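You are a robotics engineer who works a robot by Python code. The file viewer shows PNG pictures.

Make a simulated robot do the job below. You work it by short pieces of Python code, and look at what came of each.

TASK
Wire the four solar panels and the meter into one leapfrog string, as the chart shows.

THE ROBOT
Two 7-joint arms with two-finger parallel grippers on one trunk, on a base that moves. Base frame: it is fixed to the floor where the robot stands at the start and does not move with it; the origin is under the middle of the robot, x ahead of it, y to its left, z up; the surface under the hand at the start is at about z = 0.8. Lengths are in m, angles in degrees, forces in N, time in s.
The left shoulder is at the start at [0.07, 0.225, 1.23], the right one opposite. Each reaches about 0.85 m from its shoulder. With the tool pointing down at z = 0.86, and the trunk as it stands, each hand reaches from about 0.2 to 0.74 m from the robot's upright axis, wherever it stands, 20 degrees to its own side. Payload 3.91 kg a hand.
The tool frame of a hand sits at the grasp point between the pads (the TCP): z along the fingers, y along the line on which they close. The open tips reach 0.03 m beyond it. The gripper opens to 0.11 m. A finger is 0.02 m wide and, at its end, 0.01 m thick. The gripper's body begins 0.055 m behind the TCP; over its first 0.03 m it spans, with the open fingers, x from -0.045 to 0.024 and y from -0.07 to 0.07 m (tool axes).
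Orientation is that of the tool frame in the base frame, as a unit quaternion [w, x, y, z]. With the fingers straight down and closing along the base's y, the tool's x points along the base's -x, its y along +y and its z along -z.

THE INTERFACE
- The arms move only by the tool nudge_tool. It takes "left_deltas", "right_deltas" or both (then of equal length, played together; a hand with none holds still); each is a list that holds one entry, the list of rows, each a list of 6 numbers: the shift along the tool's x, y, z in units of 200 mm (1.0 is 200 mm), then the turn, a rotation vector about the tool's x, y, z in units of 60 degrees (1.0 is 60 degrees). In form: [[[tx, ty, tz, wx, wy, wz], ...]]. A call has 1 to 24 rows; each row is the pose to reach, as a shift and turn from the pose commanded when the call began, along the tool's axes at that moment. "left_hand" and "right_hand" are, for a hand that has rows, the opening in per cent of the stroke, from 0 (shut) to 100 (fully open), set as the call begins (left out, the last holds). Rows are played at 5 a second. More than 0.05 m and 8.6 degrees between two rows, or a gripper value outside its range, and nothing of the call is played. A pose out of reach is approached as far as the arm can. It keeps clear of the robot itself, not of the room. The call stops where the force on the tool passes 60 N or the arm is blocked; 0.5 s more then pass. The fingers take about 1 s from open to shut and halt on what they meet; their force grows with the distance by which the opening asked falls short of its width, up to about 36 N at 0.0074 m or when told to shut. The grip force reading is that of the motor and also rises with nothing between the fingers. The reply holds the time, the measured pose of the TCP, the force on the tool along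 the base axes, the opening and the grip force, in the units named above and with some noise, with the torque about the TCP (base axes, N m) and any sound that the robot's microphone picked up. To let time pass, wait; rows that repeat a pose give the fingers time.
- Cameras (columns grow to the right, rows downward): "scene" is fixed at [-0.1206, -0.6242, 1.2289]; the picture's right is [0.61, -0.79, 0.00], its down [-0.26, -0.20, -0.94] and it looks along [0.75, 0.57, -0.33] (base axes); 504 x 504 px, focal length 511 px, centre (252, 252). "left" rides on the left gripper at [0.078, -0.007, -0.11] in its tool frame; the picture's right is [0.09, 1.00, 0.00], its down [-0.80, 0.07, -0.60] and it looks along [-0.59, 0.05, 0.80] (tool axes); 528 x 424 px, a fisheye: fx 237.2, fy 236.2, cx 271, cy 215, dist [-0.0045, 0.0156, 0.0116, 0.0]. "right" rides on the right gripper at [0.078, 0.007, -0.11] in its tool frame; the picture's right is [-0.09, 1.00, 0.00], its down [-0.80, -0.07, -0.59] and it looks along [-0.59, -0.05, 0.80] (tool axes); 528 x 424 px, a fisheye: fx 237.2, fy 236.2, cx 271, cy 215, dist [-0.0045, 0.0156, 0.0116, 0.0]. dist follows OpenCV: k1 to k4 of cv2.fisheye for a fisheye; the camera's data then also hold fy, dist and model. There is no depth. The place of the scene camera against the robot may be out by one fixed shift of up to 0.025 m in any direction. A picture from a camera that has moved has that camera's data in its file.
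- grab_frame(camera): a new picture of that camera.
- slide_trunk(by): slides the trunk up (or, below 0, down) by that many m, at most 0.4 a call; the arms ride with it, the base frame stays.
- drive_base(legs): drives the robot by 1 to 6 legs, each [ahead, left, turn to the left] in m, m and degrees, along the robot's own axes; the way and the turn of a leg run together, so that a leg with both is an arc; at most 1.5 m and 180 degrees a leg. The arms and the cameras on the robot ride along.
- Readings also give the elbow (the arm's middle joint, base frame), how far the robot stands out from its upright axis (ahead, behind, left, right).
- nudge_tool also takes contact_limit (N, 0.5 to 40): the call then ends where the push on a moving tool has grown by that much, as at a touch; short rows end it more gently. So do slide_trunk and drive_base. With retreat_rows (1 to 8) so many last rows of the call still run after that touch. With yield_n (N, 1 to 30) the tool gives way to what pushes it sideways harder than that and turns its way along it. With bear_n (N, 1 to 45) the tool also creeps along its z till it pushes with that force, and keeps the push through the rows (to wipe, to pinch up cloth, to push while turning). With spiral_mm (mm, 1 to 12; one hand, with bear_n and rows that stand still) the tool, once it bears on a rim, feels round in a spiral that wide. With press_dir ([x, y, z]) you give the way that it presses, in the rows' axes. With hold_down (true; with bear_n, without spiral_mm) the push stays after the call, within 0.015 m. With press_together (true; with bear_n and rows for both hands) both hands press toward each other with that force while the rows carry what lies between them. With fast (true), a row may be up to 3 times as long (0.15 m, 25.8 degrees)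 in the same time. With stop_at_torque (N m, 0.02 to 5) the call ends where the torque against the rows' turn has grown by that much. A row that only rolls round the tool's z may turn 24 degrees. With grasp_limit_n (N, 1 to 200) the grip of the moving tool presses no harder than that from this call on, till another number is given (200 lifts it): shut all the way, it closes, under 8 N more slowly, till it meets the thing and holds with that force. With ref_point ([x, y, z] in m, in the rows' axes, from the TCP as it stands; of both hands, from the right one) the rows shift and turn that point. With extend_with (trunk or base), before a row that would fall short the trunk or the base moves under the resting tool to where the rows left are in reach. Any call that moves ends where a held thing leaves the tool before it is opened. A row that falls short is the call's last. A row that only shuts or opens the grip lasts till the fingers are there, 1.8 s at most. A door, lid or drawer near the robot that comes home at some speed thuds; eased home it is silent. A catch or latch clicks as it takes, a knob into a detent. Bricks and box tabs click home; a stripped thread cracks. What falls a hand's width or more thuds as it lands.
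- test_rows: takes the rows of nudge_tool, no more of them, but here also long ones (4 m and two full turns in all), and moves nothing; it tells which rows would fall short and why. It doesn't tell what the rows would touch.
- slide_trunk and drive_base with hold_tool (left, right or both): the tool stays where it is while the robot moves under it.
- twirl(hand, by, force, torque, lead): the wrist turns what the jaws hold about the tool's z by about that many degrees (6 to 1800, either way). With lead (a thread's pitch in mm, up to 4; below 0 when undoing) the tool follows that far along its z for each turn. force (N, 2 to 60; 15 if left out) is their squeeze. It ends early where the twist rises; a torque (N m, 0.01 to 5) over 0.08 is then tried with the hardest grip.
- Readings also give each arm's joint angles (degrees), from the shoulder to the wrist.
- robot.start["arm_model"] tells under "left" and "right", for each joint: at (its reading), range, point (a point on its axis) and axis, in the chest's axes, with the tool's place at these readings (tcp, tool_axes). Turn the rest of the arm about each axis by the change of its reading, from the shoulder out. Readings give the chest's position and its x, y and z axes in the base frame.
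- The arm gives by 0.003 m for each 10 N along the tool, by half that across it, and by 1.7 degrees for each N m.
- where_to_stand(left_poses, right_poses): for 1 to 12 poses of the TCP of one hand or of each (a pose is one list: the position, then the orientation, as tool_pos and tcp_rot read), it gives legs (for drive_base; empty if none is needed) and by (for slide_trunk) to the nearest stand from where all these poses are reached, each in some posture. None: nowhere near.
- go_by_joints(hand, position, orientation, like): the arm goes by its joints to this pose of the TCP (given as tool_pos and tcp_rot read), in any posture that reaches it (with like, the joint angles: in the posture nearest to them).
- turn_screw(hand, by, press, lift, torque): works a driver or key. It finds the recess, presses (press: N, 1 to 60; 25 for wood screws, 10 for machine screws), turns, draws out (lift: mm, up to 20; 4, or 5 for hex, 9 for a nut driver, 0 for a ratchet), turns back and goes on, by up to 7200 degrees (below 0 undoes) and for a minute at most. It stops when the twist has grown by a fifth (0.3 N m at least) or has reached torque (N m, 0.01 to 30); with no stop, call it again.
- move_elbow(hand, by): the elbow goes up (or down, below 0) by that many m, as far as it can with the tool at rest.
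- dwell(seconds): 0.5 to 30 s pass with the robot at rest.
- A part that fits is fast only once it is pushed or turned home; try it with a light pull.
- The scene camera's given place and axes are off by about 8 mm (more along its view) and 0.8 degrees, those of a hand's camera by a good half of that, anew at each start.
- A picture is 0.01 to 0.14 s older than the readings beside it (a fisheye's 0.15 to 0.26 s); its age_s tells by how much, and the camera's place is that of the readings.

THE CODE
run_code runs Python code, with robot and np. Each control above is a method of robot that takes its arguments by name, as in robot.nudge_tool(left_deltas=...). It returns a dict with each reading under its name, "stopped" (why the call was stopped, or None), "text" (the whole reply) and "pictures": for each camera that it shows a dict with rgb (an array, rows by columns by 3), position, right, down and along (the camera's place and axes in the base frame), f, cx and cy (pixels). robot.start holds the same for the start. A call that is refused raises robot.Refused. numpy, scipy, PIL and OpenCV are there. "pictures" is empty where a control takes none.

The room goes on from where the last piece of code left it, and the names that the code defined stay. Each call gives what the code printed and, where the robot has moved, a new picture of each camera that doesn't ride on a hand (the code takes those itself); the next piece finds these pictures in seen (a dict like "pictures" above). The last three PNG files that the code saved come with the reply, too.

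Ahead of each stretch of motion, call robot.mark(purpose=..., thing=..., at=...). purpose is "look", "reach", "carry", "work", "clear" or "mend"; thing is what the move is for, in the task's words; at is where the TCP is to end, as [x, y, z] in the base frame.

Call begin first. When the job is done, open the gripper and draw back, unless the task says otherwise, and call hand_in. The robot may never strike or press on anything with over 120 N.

Request:
begin()

```text
The code runs in /workdir/runs/start0.
t: 0.0
left_tool_pos: [0.4507, 0.2428, 1.1077]
left_tcp_rot: [-0.001, 0.001, 1.0, 0.001]
left_contact_force: [0.2, -0.5, 0.3]
left_torque: [0.01, 0.01, 0.0]
left_finger_gap: 0.1098
left_gripper_force: 0.1
left_joint angles: [-32.7, 138.4, 42.6, 111.2, -72.3, 35.4, 147.8]
left_elbow: [0.2077, 0.4131, 1.4198]
right_tool_pos: [0.2985, -0.0722, 1.1631]
right_tcp_rot: [0.0, 0.0, 1.0, 0.0]
right_contact_force: [0.4, -0.7, -0.4]
right_torque: [-0.03, -0.03, 0.0]
right_finger_gap: 0.1099
right_gripper_force: 0.1
right_joint angles: [134.6, 32.3, -88.7, 129.7, -83.6, 44.7, -169.5]
right_elbow: [0.2576, -0.3671, 1.4157]
trunk travel left (down, up): [-0.725, 0.215]
robot x, y, heading: [0.0027, -0.0048, 0.3]
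stands out: [0.502, 0.265, 0.495, 0.429]
chest position: [0.0043, -0.0001, 1.23]
chest axes: [[1.0, 0.0, -0.0034], [0.0, 1.0, -0.0006], [0.0034, 0.0006, 1.0]]
at 0 s; pictures: scene
```

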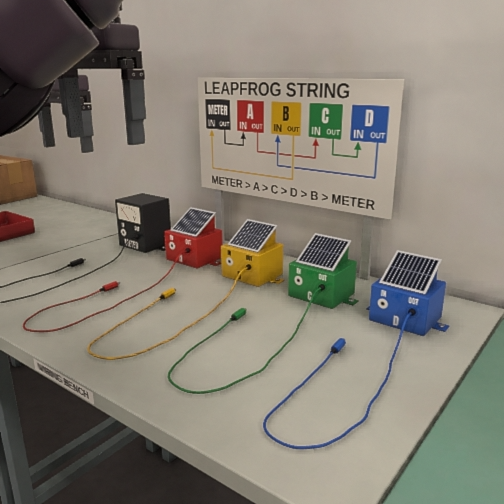

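```python
from PIL import Image
import cv2, pickle
print(robot.start.keys())
print(robot.start['arm_model'])
def save(p,name,scale=2):
    im=Image.fromarray(p['rgb'].astype(np.uint8))
    im=im.resize((im.width*scale,im.height*scale),Image.LANCZOS); im.save(name)
P0={}
for c in ['scene','left','right']:
    r=robot.grab_frame(camera=c)
    p=r['pictures'][c]; P0[c]=p
    print(c,{k:v for k,v in p.items() if k!='rgb'})
    save(p,c+'.png',3 if c=='scene' else 2)
print(r['text'])
```

```text
dict_keys(['stopped', 'text', 't', 'left_tool_pos', 'left_tcp_rot', 'left_contact_force', 'left_torque', 'left_finger_gap', 'left_gripper_force', 'left_joint angles', 'left_elbow', 'right_tool_pos', 'right_tcp_rot', 'right_contact_force', 'right_torque', 'right_finger_gap', 'right_gripper_force', 'right_joint angles', 'right_elbow', 'trunk travel left (down, up)', 'robot x, y, heading', 'stands out', 'chest position', 'chest axes', 'pictures', 'arm_model'])
{'left': {'at': [-32.65, 138.44, 42.61, 111.23, -72.34, 35.35, 147.76], 'range': [[-66.0, 170.0], [-23.0, 147.0], [-147.0, 147.0], [2.0, 144.0], [-84.0, 84.0], [-115.0, 115.0], [-172.0, 172.0]], 'point': [[0.0658, 0.1543, 0.0005], [0.0658, 0.2243, 0.0005], [0.102, 0.284, 0.0574], [0.2035, 0.4131, 0.1897], [0.4048, 0.2188, 0.1318], [0.4419, 0.2419, 0.0709], [0.4422, 0.242, 0.0159]], 'axis': [[0.0, -1.0, -0.0006], [0.8438, 0.0003, -0.5367], [-0.4016, -0.6631, -0.6317], [0.3092, 0.5511, -0.775], [-0.6865, -0.4346, -0.5829], [-0.5333, 0.8459, -0.0026], [-0.0058, -0.0006, 1.0]], 'slides': [False, False, False, False, False, False, False], 'tcp': [0.443, 0.2421, -0.1191], 'tool_axes': [[-1.0, 0.0001, -0.0058], [0.0001, 1.0, 0.0006], [0.0058, 0.0006, -1.0]]}, 'right': {'at': [134.56, 32.25, -88.74, 129.66, -83.6, 44.73, -169.5], 'range':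 [[-66.0, 170.0], [-23.0, 147.0], [-147.0, 147.0], [2.0, 144.0], [-84.0, 84.0], [-115.0, 115.0], [-172.0, 172.0]], 'point': [[0.0658, -0.1557, 0.0003], [0.0658, -0.2257, 0.0003], [0.1199, -0.2738, 0.0538], [0.2532, -0.369, 0.1867], [0.2376, -0.0839, 0.1785], [0.2898, -0.0742, 0.1256], [0.2902, -0.0741, 0.0706]], 'axis': [[0.0, -1.0, -0.0006], [0.7041, 0.0004, -0.7101], [0.6005, -0.534, 0.5952], [-0.7123, -0.019, 0.7016], [0.6942, 0.1284, 0.7082], [-0.1823, 0.9832, 0.0005], [0.0062, 0.0016, -1.0]], 'slides': [False, False, False, False, False, False, False], 'tcp': [0.291, -0.0738, -0.0644], 'tool_axes': [[-1.0, -0.0001, -0.0062], [-0.0001, 1.0, 0.0016], [0.0062, 0.0016, -1.0]]}}
scene {'position': array([-0.1206, -0.6242,  1.2289]), 'right': array([ 0.6075, -0.7943,  0.    ]), 'down': array([-0.264 , -0.2019, -0.9431]), 'along': array([ 0.7491,  0.573 , -0.3324]), 'f': 511.2, 'cx': 252.0, 'cy': 252.0, 'age_s': 0.046}
left {'position': array([0.372 , 0.2373, 1.2177]), 'right': array([-8.720e-02,  9.962e-01,  2.000e-04]), 'down': array([0.801 , 0.07  , 0.5945]), 'along': array([ 0.5922,  0.0519, -0.8041]), 'f': 237.2, 'cx': 271.0, 'cy': 215.0, 'fy': 236.2, 'dist': array([-0.0045,  0.0156,  0.0116,  0.    ]), 'model': 'fisheye', 'age_s': 0.217}
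right {'position': array([ 0.2199, -0.0645,  1.2739]), 'right': array([8.830e-02, 9.961e-01, 9.000e-04]), 'down': array([ 0.8017, -0.0716,  0.5934]), 'along': array([ 0.5912, -0.0517, -0.8049]), 'f': 237.2, 'cx': 271.0, 'cy': 215.0, 'fy': 236.2, 'dist': array([-0.0045,  0.0156,  0.0116,  0.    ]), 'model': 'fisheye', 'age_s': 0.176}
taken
at 0 s; pictures: scene.png, left.png, right.png
```

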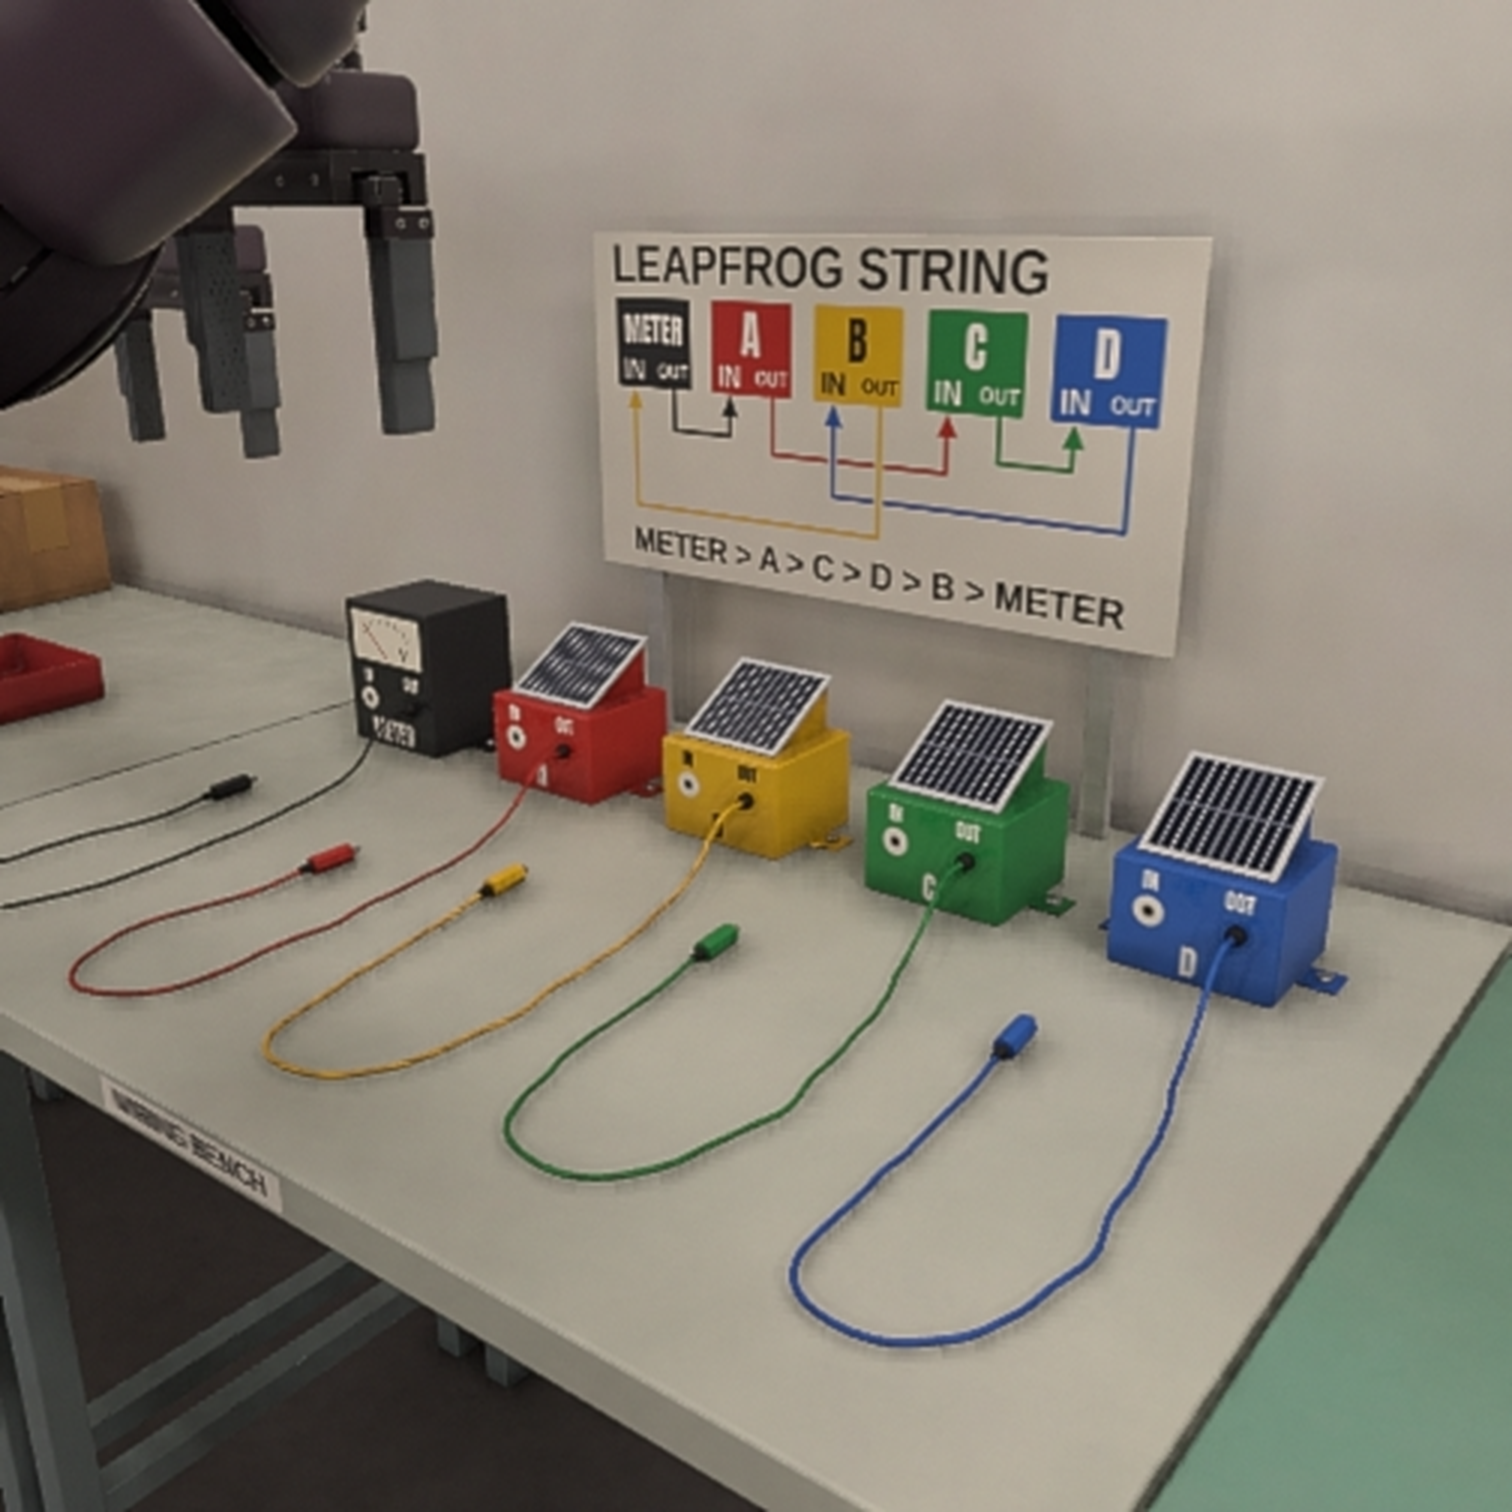

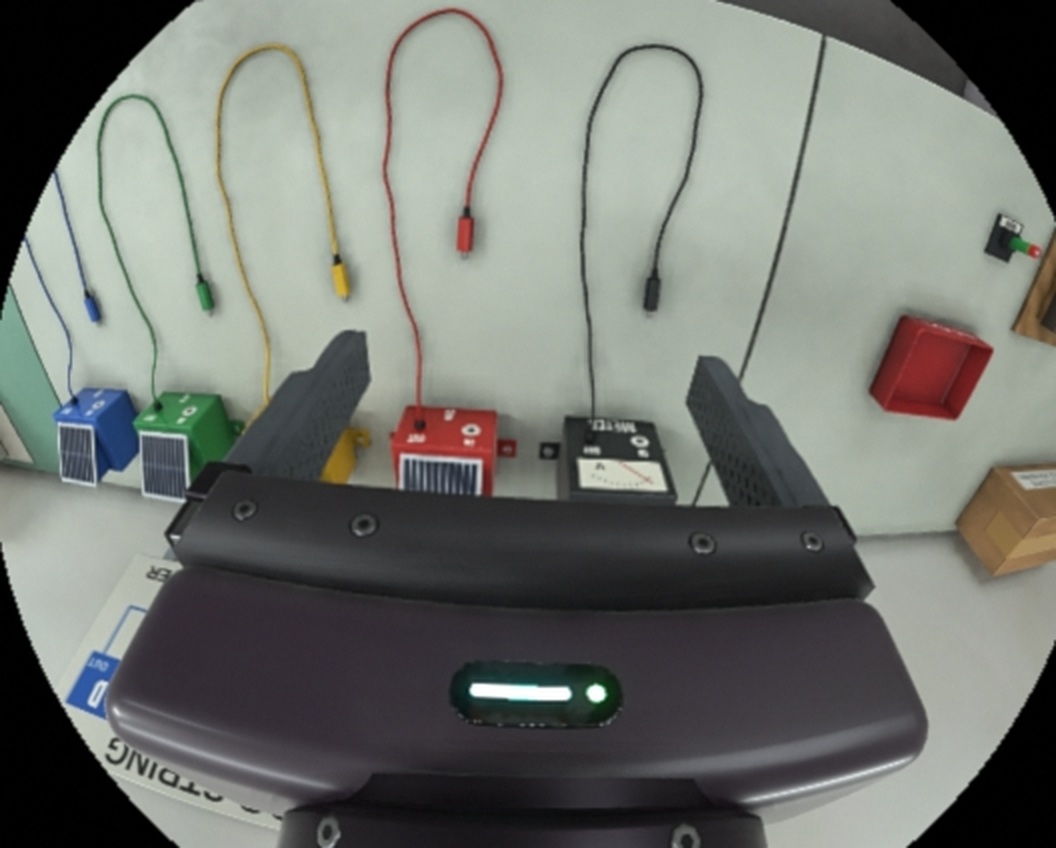

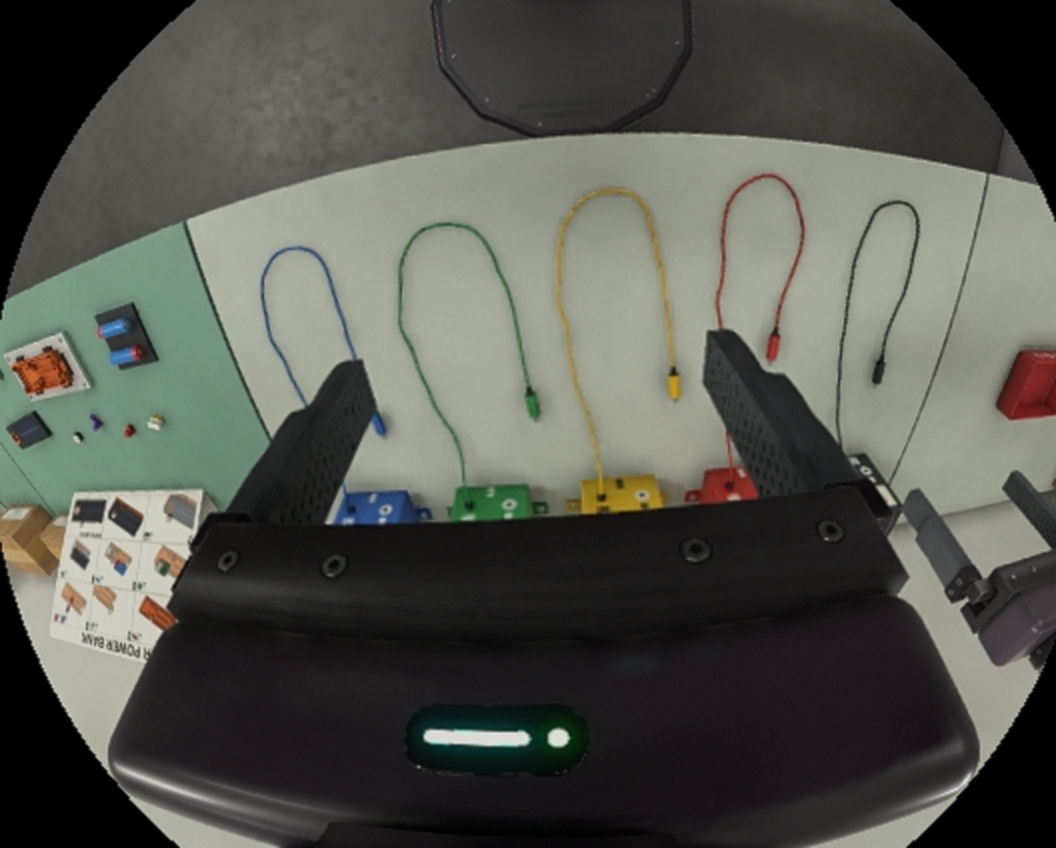

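```python
def grab(c,n=6):
    ps=[robot.grab_frame(camera=c)['pictures'][c] for i in range(n)]
    p=dict(ps[-1]); p['rgb']=np.mean([q['rgb'].astype(float) for q in ps],axis=0)
    for k in ['position','right','down','along']:
        p[k]=np.mean([q[k] for q in ps],axis=0)
    return p
def crop(p,box,name,scale=8,grid=10,pts=None,gamma=1.0):
    from PIL import ImageDraw
    x0,y0,x1,y1=box
    a=np.clip(p['rgb'],0,255)
    a=255*(a/255)**gamma
    im=Image.fromarray(a.astype(np.uint8)).crop(box).resize(((x1-x0)*scale,(y1-y0)*scale),Image.BICUBIC)
    d=ImageDraw.Draw(im)
    if grid:
        for x in range((x0//grid+1)*grid,x1,grid):
            X=(x-x0+.5)*scale; d.line([(X,0),(X,8)],fill=(255,255,0)); d.text((X+2,8),str(x),fill=(255,255,0))
        for y in range((y0//grid+1)*grid,y1,grid):
            Y=(y-y0+.5)*scale; d.line([(0,Y),(8,Y)],fill=(255,255,0)); d.text((10,Y-4),str(y),fill=(255,255,0))
    if pts is not None:
        for q in pts:
            X=(q[0]-x0+.5)*scale;Y=(q[1]-y0+.5)*scale
            d.line([(X-5,Y),(X+5,Y)],fill=(255,0,255));d.line([(X,Y-5),(X,Y+5)],fill=(255,0,255))
    if name: im.save(name)
    return im
for c in ['scene','left','right']: P0[c]=grab(c,8)
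crop(P0['scene'],(50,180,270,320),'a.png',7)
crop(P0['scene'],(220,220,460,370),'b.png',6)
crop(P0['left'],(150,90,350,260),'c.png',7)
```

```text
at 0 s; pictures: a.png, b.png, c.png
```

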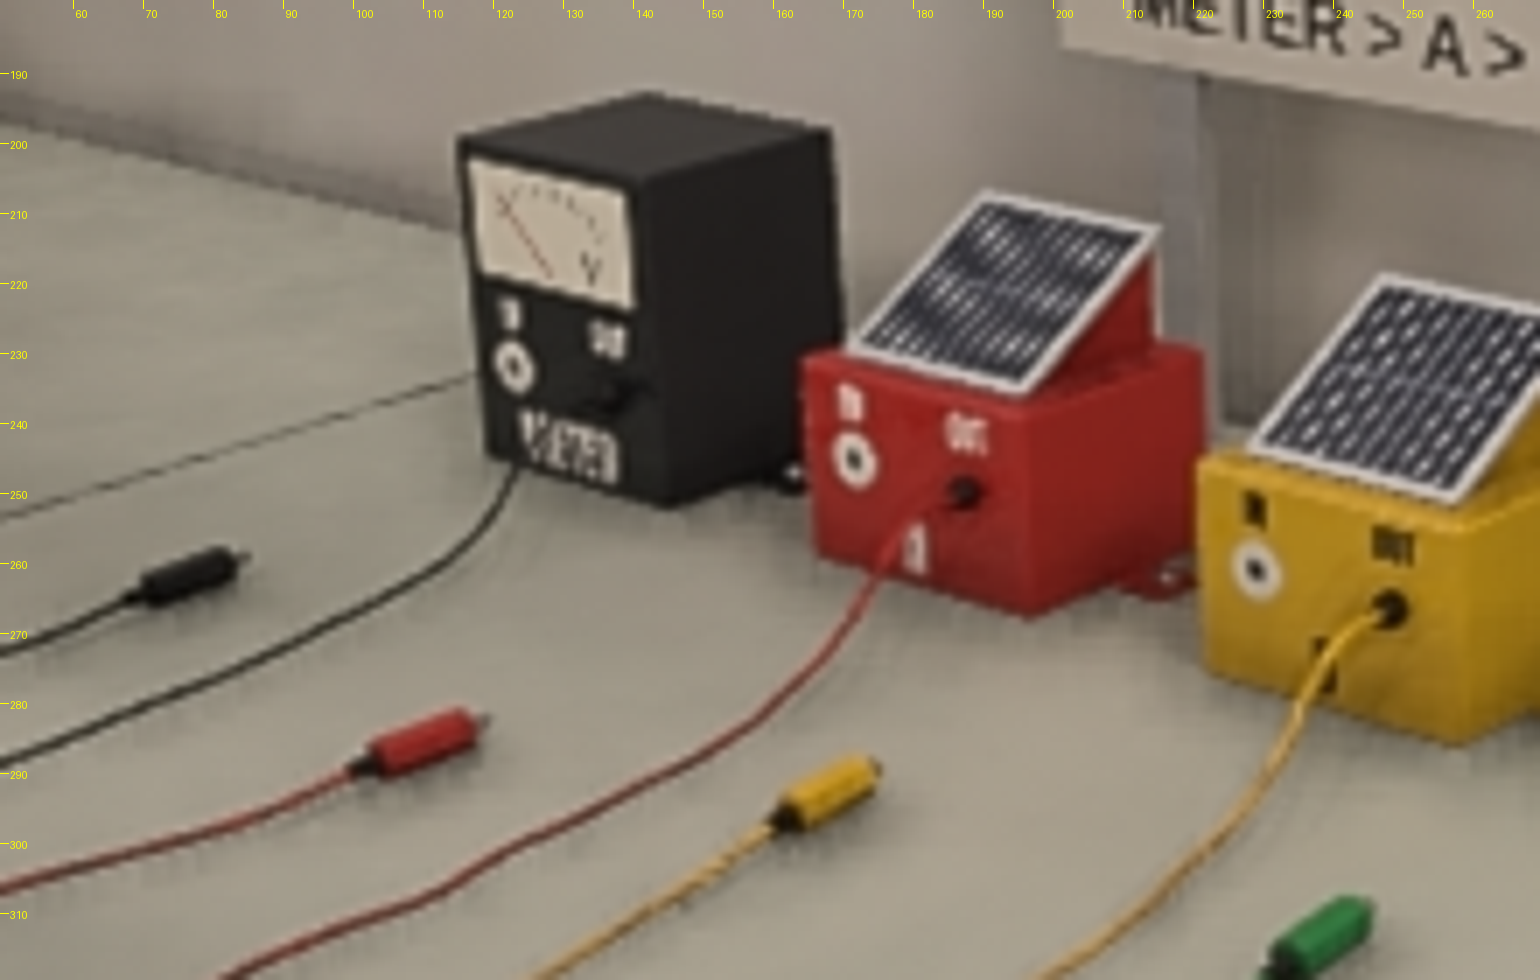

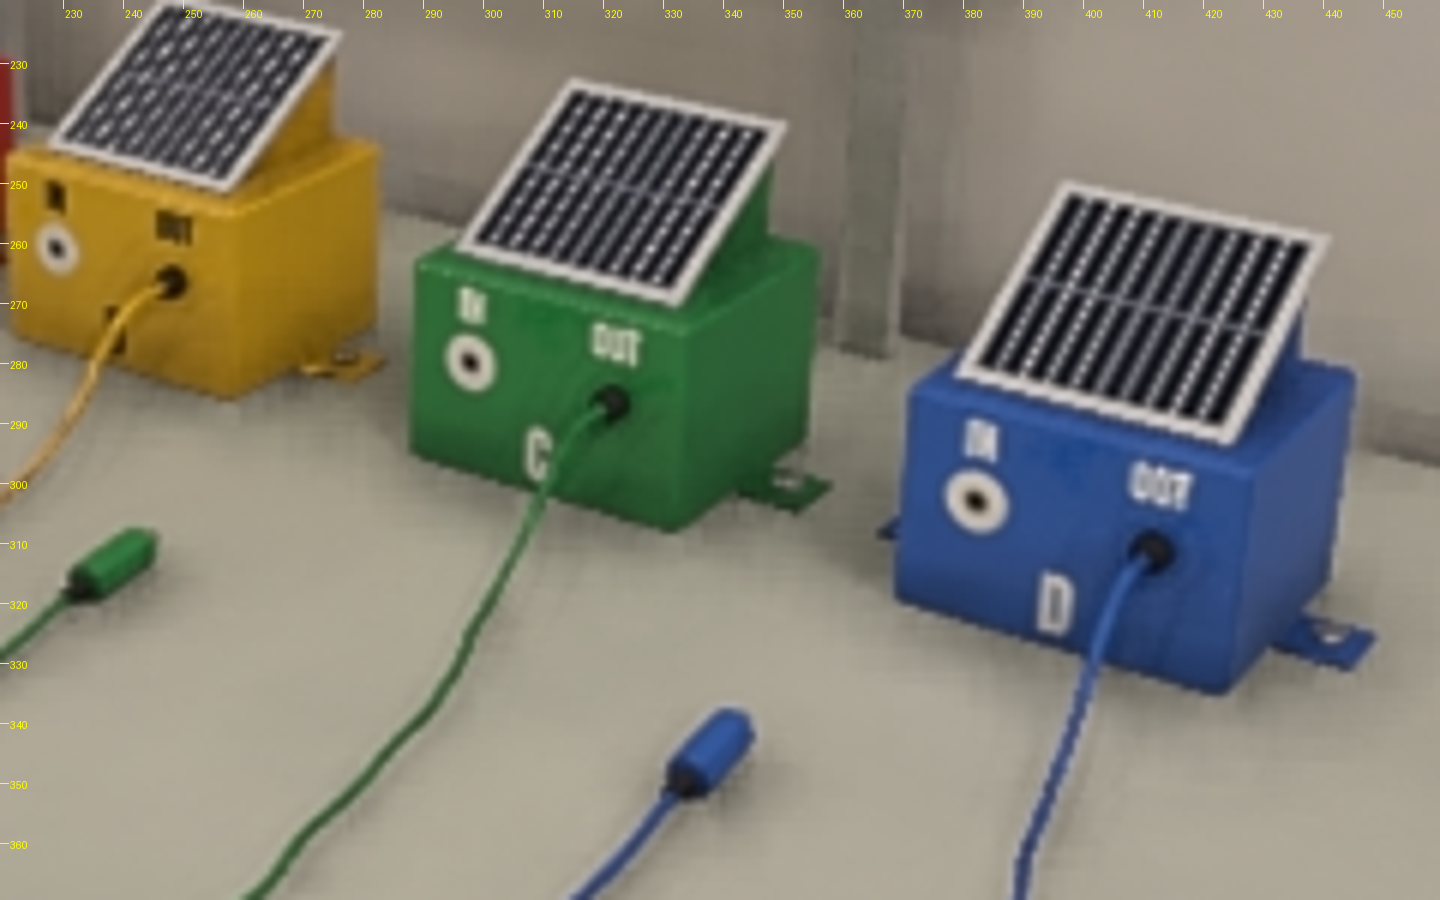

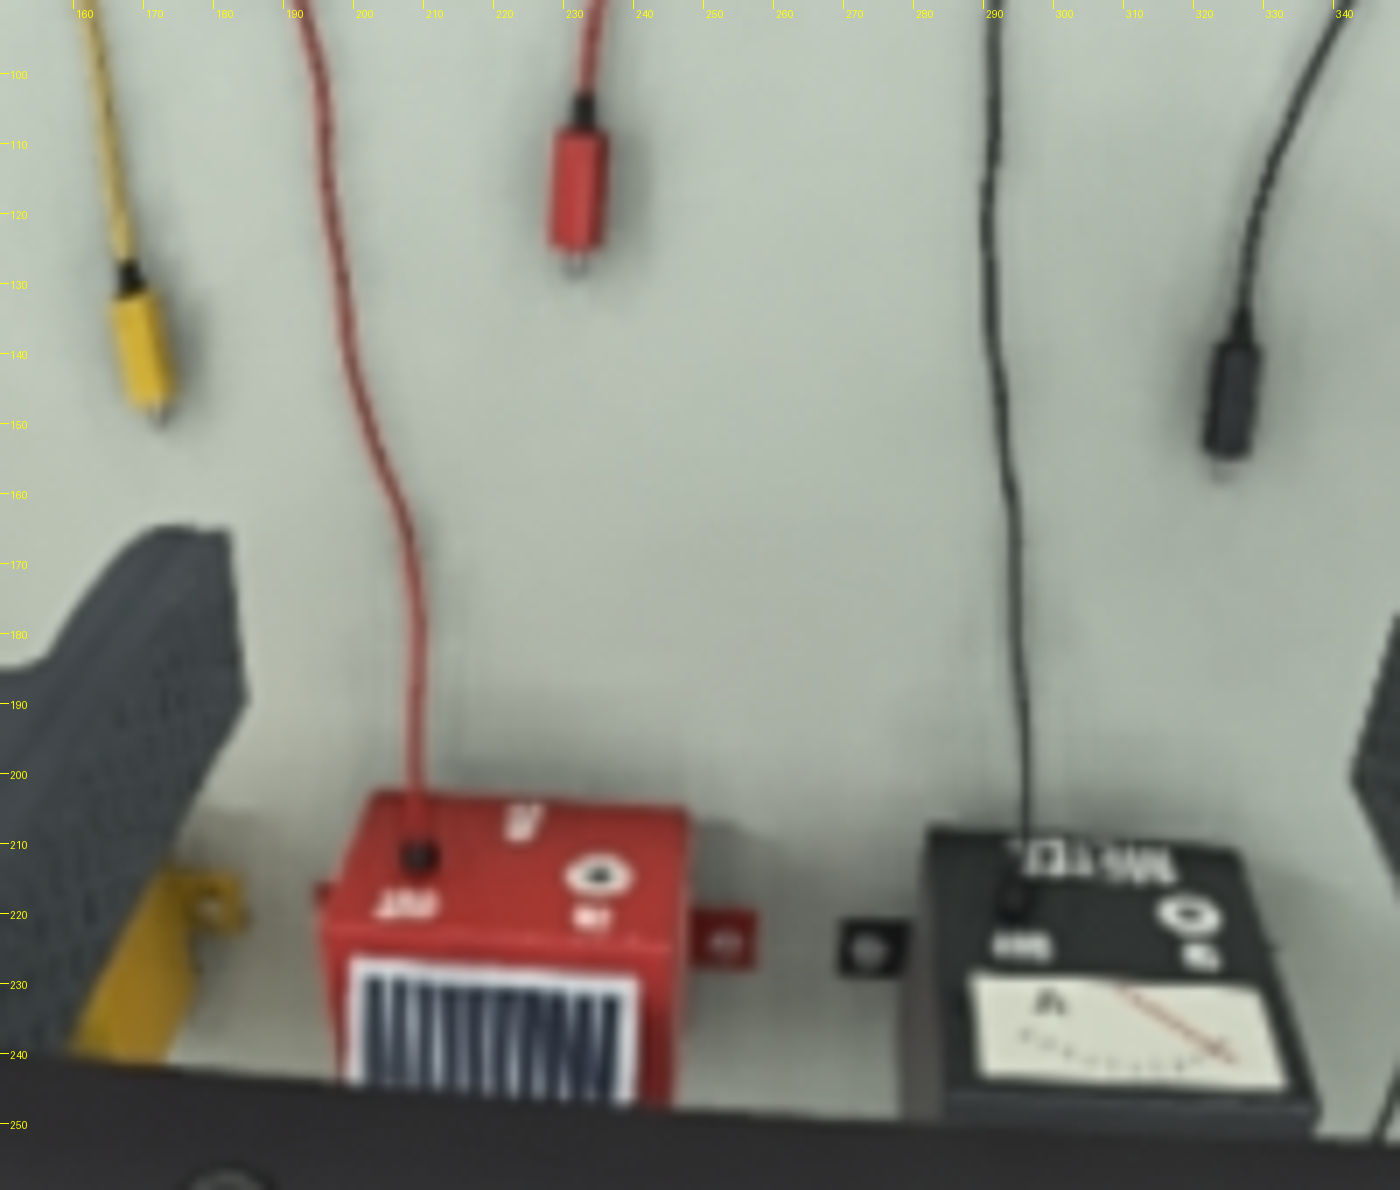

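```python
crop(P0['left'],(15,125,135,235),'a.png',10)
crop(P0['right'],(160,165,310,275),'b.png',10)
crop(P0['right'],(300,155,460,265),'c.png',9)
```

```text
at 0 s; pictures: a.png, b.png, c.png
```

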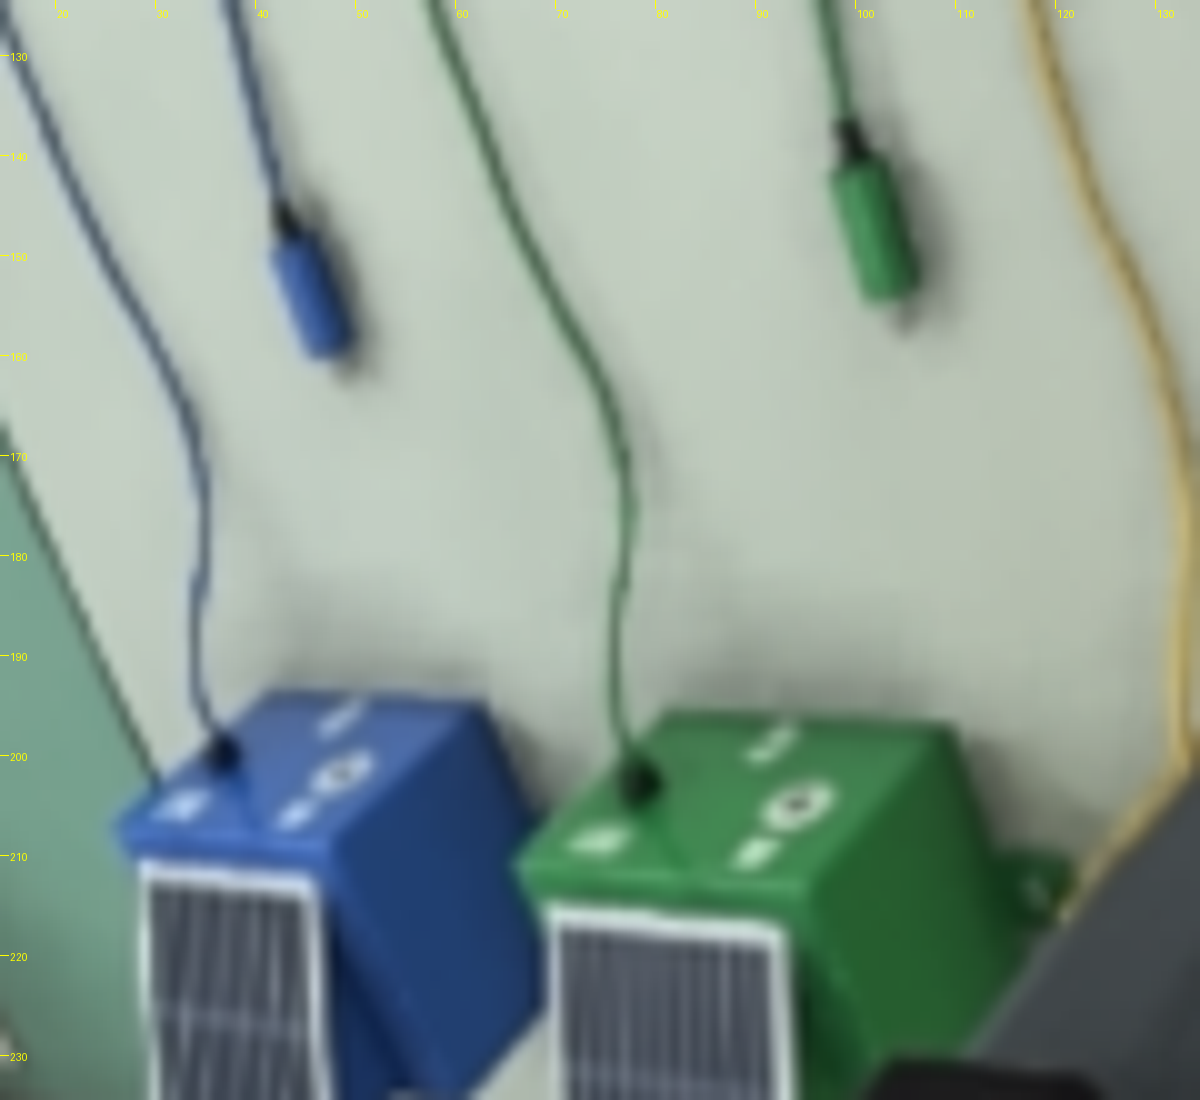

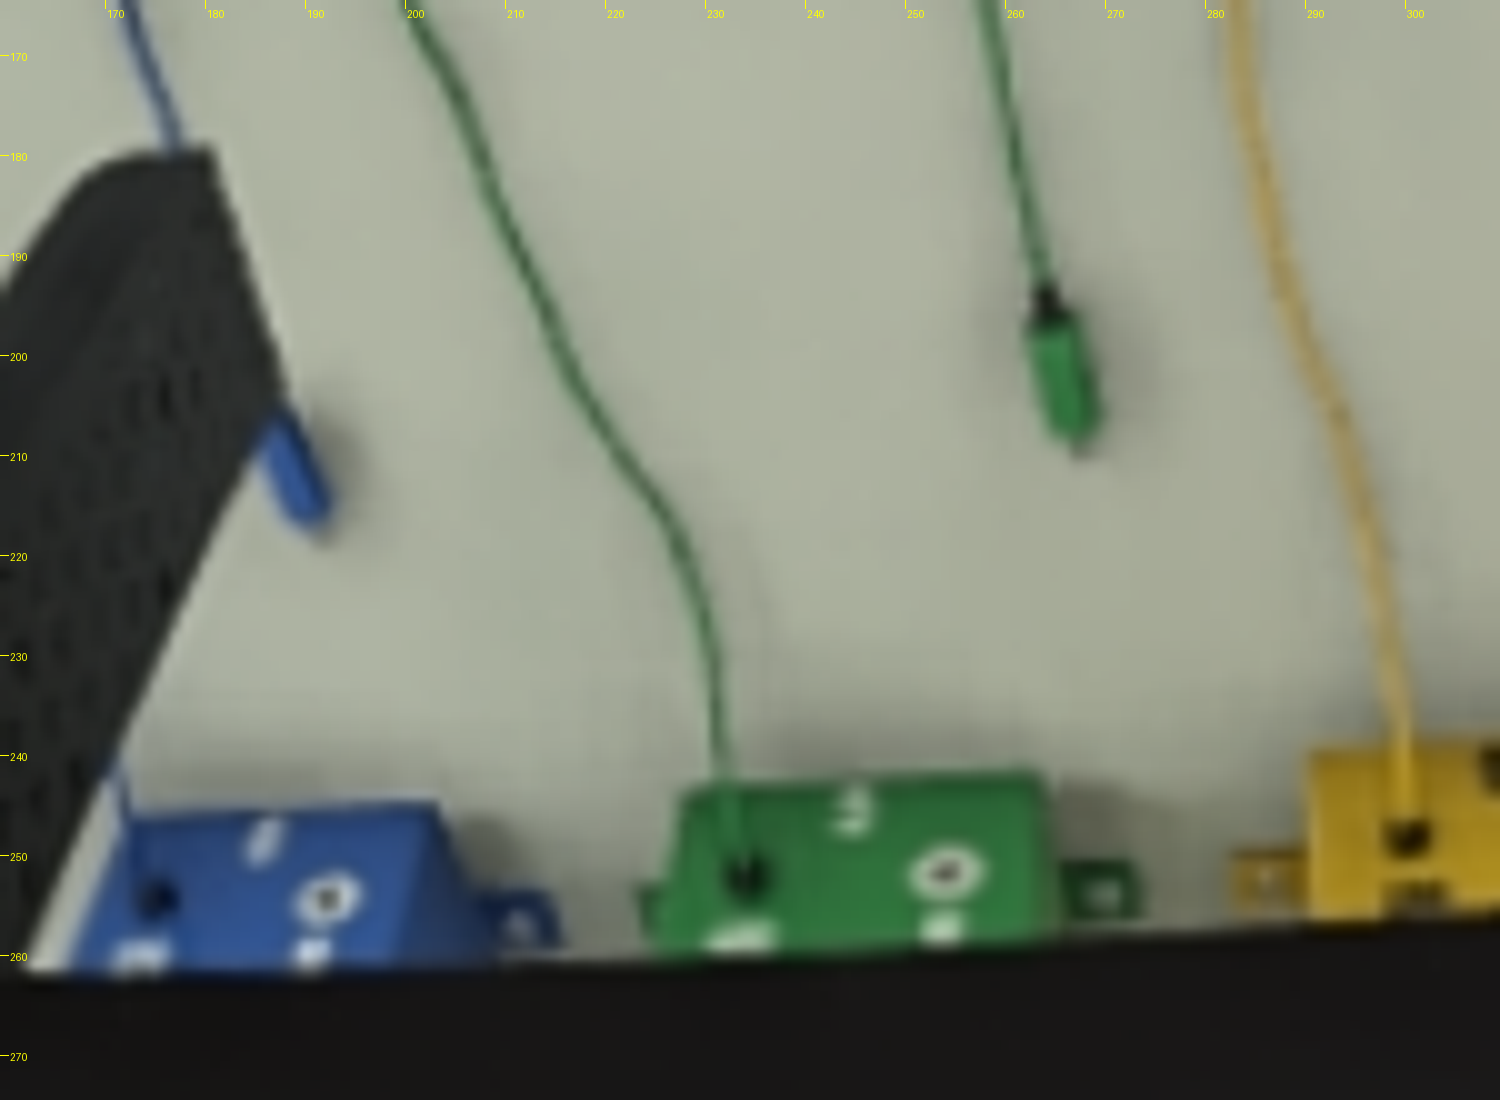

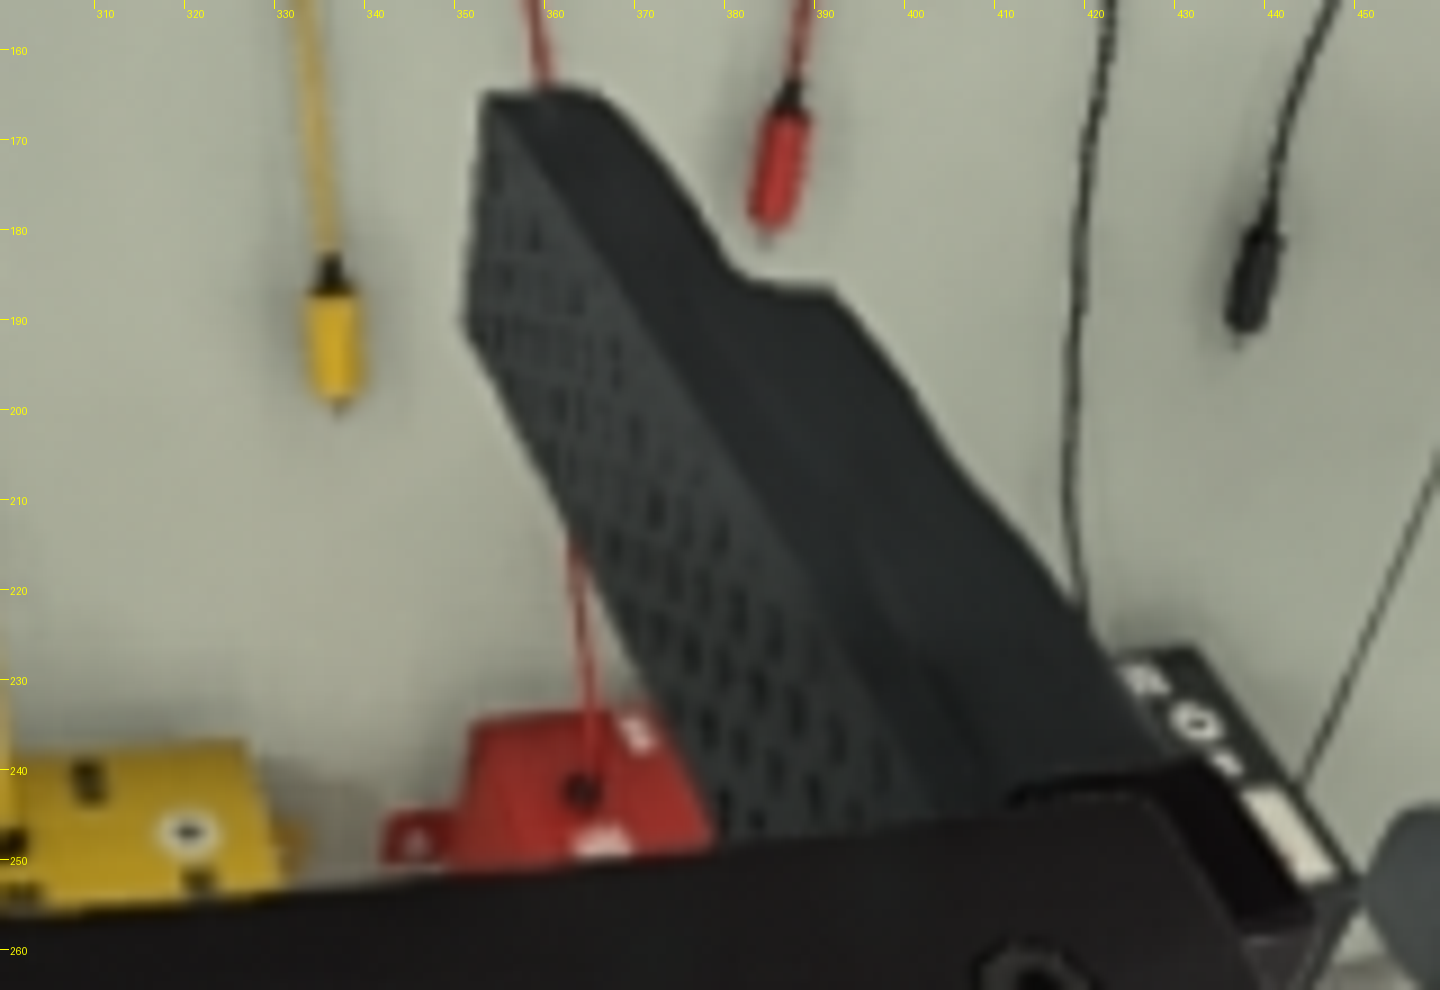

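```python
from scipy.spatial.transform import Rotation as Rot
from scipy.optimize import least_squares
np.set_printoptions(precision=4,suppress=True,linewidth=160)
def camR(p):
    M=np.array([p['right'],p['down'],p['along']]).T
    U,_,V=np.linalg.svd(M); return U@V
def adj(p,c):
    R=camR(p); return p['position']+R@c[:3], R@Rot.from_rotvec(c[3:6]).as_matrix()
def projc(p,v):
    v=np.atleast_2d(v)
    if 'dist' in p:
        r=np.hypot(v[:,0],v[:,1])+1e-12; th=np.arctan2(r,v[:,2]); k=p['dist']
        td=th*(1+k[0]*th**2+k[1]*th**4+k[2]*th**6+k[3]*th**8)
        return np.c_[p['f']*td*v[:,0]/r+p['cx']+PO,p['fy']*td*v[:,1]/r+p['cy']+PO]
    return np.c_[p['f']*v[:,0]/v[:,2]+p['cx']+PO,p['f']*v[:,1]/v[:,2]+p['cy']+PO]
PO=-0.5
def proj(p,X,c=np.zeros(6)):
    o,R=adj(p,c); out=projc(p,(np.atleast_2d(X)-o)@R)
    return out[0] if np.ndim(X)==1 else out
def ray(p,uv,c=np.zeros(6)):
    o,R=adj(p,c)
    if 'dist' in p:
        x=(uv[0]-PO-p['cx'])/p['f'];y=(uv[1]-PO-p['cy'])/p['fy'];td=np.hypot(x,y)+1e-12;th=td;k=p['dist']
        for i in range(30): th=td/(1+k[0]*th**2+k[1]*th**4+k[2]*th**6+k[3]*th**8)
        v=np.array([np.sin(th)*x/td,np.sin(th)*y/td,np.cos(th)])
    else:
        v=np.array([(uv[0]-PO-p['cx'])/p['f'],(uv[1]-PO-p['cy'])/p['f'],1]);v/=np.linalg.norm(v)
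    return o,R@v
def onz(p,uv,z,c=np.zeros(6)):
    o,d=ray(p,uv,c); return o+d*(z-o[2])/d[2]
def tri(rs):
    A=sum(np.eye(3)-np.outer(d,d) for o,d in rs); b=sum((np.eye(3)-np.outer(d,d))@o for o,d in rs)
    return np.linalg.solve(A,b)
OBS=[]
def addobs(cam,p,d,s=0.4):
    for k,v in d.items(): OBS.append((cam,p,k,np.array(v,float),s))
addobs('scene',P0['scene'],dict(Mi=(122.9,231.8),Ai=(171.6,245.2),Bi=(228.9,260.8),Ci=(297.8,279.8),Di=(382,303),Ao=(187.2,249.8),Bo=(248.2,266.5),Co=(321.5,286.7),Do=(411.5,311.3),black=(76.6,261.6),red=(110.1,285.5),yellow=(167.9,292.5),green=(239,313),blue=(338.5,344.2)))
addobs('left',P0['left'],dict(Ai=(235.1,214.6),Mi=(319.4,220.2),Ci=(94.2,205),Di=(48.8,201.9),Ao=(209.4,211.9),Co=(78.4,202.6),Do=(36.7,199.7),black=(325.4,146.5),red=(232.2,116.6),yellow=(169.8,139.5),green=(101.9,147.6),blue=(45.7,154.2)))
addobs('right',P0['right'],dict(Di=(192.3,254.4),Ci=(254.1,251.8),Bi=(320.4,246.9),Mi=(432.3,234.9),Do=(175.1,254.3),Co=(234.2,252.2),Bo=(300.3,248.3),Ao=(364.2,242.4),black=(438.7,185.7),red=(386.1,173.5),yellow=(336.7,193.2),green=(265.9,202.6),blue=(189,211.8)))
CAMS=['scene','left','right']
def BA(extra=None,verbose=True):
    names=sorted({o[2] for o in OBS})
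    X0=np.array([tri([ray(o[1],o[3]) for o in OBS if o[2]==n]) for n in names])
    sig={'scene':[.015]*3+[.009]*3,'left':[.003]*3+[.005]*3,'right':[.003]*3+[.005]*3}
    def un(x): return {c:x[6*i:6*i+6] for i,c in enumerate(CAMS)},dict(zip(names,x[18:].reshape(-1,3)))
    def f(x):
        C,X=un(x); r=[C[c]/sig[c] for c in CAMS]
        r+=[(proj(p,X[n],C[c])-uv)/s for c,p,n,uv,s in OBS]
        if extra: r+=extra(C,X)
        return np.concatenate(r)
    s=least_squares(f,np.r_[np.zeros(18),X0.ravel()],x_scale=0.01)
    C,X=un(s.x); sd=np.sqrt(np.diag(np.linalg.inv(s.jac.T@s.jac))); Cs,Xs=un(sd)
    if verbose:
        print('cost',s.cost,len(s.fun))
        for c in CAMS: print(c,C[c],Cs[c])
        for n in names: print(n,X[n],Xs[n],[np.round(proj(p,X[n],C[c])-uv,1).tolist() for c,p,m,uv,_ in OBS if m==n])
    return C,X
def ex0(C,X):
    z=np.array([X[n][2] for n in ['black','red','yellow','green','blue']])
    return [(z-z.mean())/.0005]
C,X=BA(ex0)
```

```text
cost 4.430837914098923 101
scene [ 0.0015  0.0046  0.0036 -0.0035  0.0017  0.0021] [0.0058 0.0064 0.0087 0.0057 0.0043 0.0035]
left [ 0.0011 -0.0001 -0.0019  0.0017  0.0009 -0.0001] [0.0027 0.0025 0.0024 0.0044 0.0033 0.0032]
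right [-0.0009  0.0003  0.0018 -0.0024 -0.0042 -0.0011] [0.0026 0.0025 0.0023 0.0041 0.0035 0.003 ]
Ai [0.6524 0.1931 0.844 ] [0.0052 0.003  0.0055] [[-0.0, 0.0], [-0.0, 0.0]]
Ao [0.6498 0.1412 0.8446] [0.0051 0.0028 0.0054] [[-0.0, 0.0], [0.0, -0.0], [-0.0, 0.1]]
Bi [0.6518 0.0224 0.8446] [0.0054 0.0029 0.0055] [[-0.1, 0.1], [-0.1, 0.1]]
Bo [ 0.6512 -0.0294  0.8442] [0.0054 0.003  0.0055] [[-0.0, 0.0], [-0.0, 0.0]]
Ci [ 0.6533 -0.1479  0.8443] [0.0052 0.0037 0.0053] [[0.1, -0.1], [0.0, -0.2], [0.1, 0.1]]
Co [ 0.651  -0.2006  0.8443] [0.0052 0.0042 0.0054] [[-0.1, 0.1], [-0.0, 0.2], [-0.1, 0.0]]
Di [ 0.6541 -0.3187  0.8442] [0.0054 0.0053 0.0054] [[0.2, -0.2], [0.0, -0.4], [0.3, 0.1]]
Do [ 0.6511 -0.3714  0.8449] [0.0054 0.0058 0.0054] [[-0.0, 0.1], [-0.1, 0.1], [-0.0, 0.0]]
Mi [0.6514 0.363  0.8443] [0.0055 0.0046 0.0058] [[-0.0, -0.0], [0.0, -0.0], [-0.0, 0.0]]
black [0.5061 0.3517 0.8117] [0.0038 0.0042 0.0056] [[-0.0, 0.1], [0.1, -0.1], [-0.2, 0.2]]
blue [ 0.5347 -0.3002  0.8116] [0.0042 0.005  0.0056] [[-0.1, 0.0], [0.0, 0.2], [-0.1, -0.1]]
green [ 0.5257 -0.1051  0.8116] [0.0039 0.0033 0.0055] [[-0.1, 0.0], [-0.1, 0.1], [0.0, -0.0]]
red [0.4659 0.1808 0.8116] [0.0033 0.0028 0.0055] [[0.0, -0.1], [0.0, -0.0], [-0.1, -0.1]]
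yellow [0.5119 0.0616 0.8117] [0.0037 0.0025 0.0055] [[0.1, -0.1], [-0.0, 0.2], [0.1, -0.4]]
at 0 s; pictures: none, as the robot has not moved
```

```python
import time
zp=0.8116
ends={'black':('left',(326.8,135.5),(323.6,157.5)),'red':('left',(233,105),(231.6,128.5)),'yellow':('left',(167.9,128.5),(172.3,150)),'green':('right',(264.1,194.5),(267.5,210)),'blue':('left',(42.8,145.8),(49.2,161.8))}
for k,(c,a,b) in ends.items():
    A=onz(P0[c],a,zp,C[c]);B=onz(P0[c],b,zp,C[c]);d=B-A
    print(k,A,B,np.linalg.norm(d),np.degrees(np.arctan2(d[1],d[0])))
def onx(p,uv,x,c=np.zeros(6)):
    o,d=ray(p,uv,c); return o+d*(x-o[0])/d[0]
S=P0['scene']
for n,uv in dict(mtopL=(114.7,199),mtopR=(141.5,205.3),mbotR=(145,252),AbotR=(196.6,267.7),BbotR=(257.5,286),CbotL=(287.6,294.7),CbotR=(331.3,308),DbotL=(368.3,319.3),DbotR=(423,335.3),DtopR=(427.5,298)).items(): print(n,onx(S,uv,0.654,C['scene']))
# top view from the right camera
def topview(p,c,z=0.807,name=None,xr=(0.2,0.72),yr=(-0.47,0.47),res=0.0007):
    xs=np.arange(xr[1],xr[0],-res); ys=np.arange(yr[1],yr[0],-res)
    G=np.stack(np.meshgrid(xs,ys,indexing='ij'),-1).reshape(-1,2)
    uv=proj(p,np.c_[G,np.full(len(G),z)],c).reshape(len(xs),len(ys),2).astype(np.float32)
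    im=cv2.remap(np.clip(p['rgb'],0,255).astype(np.uint8),uv[...,0],uv[...,1],cv2.INTER_CUBIC)
    for x in np.arange(0.2,0.8,0.1):
        r=int((xr[1]-x)/res); cv2.line(im,(0,r),(15,r),(255,0,255),1); cv2.putText(im,'%.1f'%x,(17,r+4),0,0.45,(255,0,255))
        for y in np.arange(-.4,.5,.1): cv2.drawMarker(im,(int((yr[1]-y)/res),r),(255,0,255),0,6)
    for y in np.arange(-.4,.5,.1):
        cv2.putText(im,'%.1f'%y,(int((yr[1]-y)/res)-12,15),0,0.45,(255,0,255))
    if name: Image.fromarray(im).save(name)
    return im
topview(P0['right'],C['right'],name='a.png');topview(P0['scene'],C['scene'],name='b.png')
def q2R(q): return Rot.from_quat([q[1],q[2],q[3],q[0]]).as_matrix()
def R2q(R):
    q=Rot.from_matrix(R).as_quat(); return [q[3],q[0],q[1],q[2]]
RD=np.diag([-1.,1,-1])
def ori(tilt,yaw): return Rot.from_euler('z',yaw,degrees=True).as_matrix()@Rot.from_euler('y',-tilt,degrees=True).as_matrix()@RD
def row(p0,R0,p,R): return list(R0.T@(np.array(p)-p0)/0.2)+list(np.degrees(Rot.from_matrix(R0.T@R).as_rotvec())/60)
st=robot.start
def pose(r,h): return np.array(r[h+'_tool_pos']),q2R(r[h+'_tcp_rot'])
print(ori(15,0))
for h,L in {'right':[((.50,-.3,.92),0),((.525,-.3,.835),0),((.44,0.05,.95),0),((.63,.022,.868),0),((.52,-.105,.835),10),((.63,-.319,.868),0),((.46,.181,.835),0),((.63,-.148,.868),0)],'left':[((.5,.352,.835),-10),((.63,.193,.868),0),((.505,.062,.835),5),((.63,.363,.868),0)]}.items():
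    p0,R0=pose(st,h)
    print(h,robot.test_rows(**{h+'_deltas':[[row(p0,R0,p,ori(15,y)) for p,y in L]]})['text'])
```

```text
black [0.4848 0.3501 0.8116] [0.5286 0.3523 0.8116] 0.04388335637868609 2.805685319490962
red [0.4449 0.1814 0.8116] [0.4879 0.1803 0.8116] 0.04302962553092156 -1.4579750135562652
yellow [0.4897 0.0597 0.8116] [0.5331 0.0648 0.8116] 0.043772861406448156 6.721714420101266
green [ 0.5032 -0.1071  0.8116] [ 0.5473 -0.1036  0.8116] 0.04424644173630325 4.534330867137579
blue [ 0.5116 -0.3008  0.8116] [ 0.5552 -0.2961  0.8116] 0.043864729833899635 6.185664422237611
mtopL [0.654  0.3865 0.9237]
mtopR [0.654  0.2887 0.9229]
mbotR [0.654  0.2888 0.8064]
AbotR [0.654  0.1185 0.8058]
BbotR [ 0.654  -0.0512  0.8057]
CbotL [ 0.654  -0.1249  0.8065]
CbotR [ 0.654  -0.2218  0.806 ]
DbotL [ 0.654  -0.296   0.8056]
DbotR [ 0.654  -0.3941  0.8064]
DtopR [ 0.654  -0.3938  0.8744]
[[-0.9659  0.      0.2588]
 [ 0.      1.      0.    ]
 [-0.2588  0.     -0.9659]]
right right hand would fall short: row 1, 2, 3, 4, 5, 6, 7, 8 (row 1: joint 1, 3, 7 at its end (1 is at the shoulder); short by 0.271 m and 10.0 degrees; another posture of the arm reaches the last pose; with extend_with the robot looks for a place from which the rows are in reach)
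left left hand would fall short: row 2, 3, 4 (row 2: joint 1, 2 at its end (1 is at the shoulder); short by 0.12 m and 6.0 degrees; another posture of the arm reaches the last pose; with extend_with the robot looks for a place from which the rows are in reach)
at 0 s; pictures: scene, a.png, b.png
```

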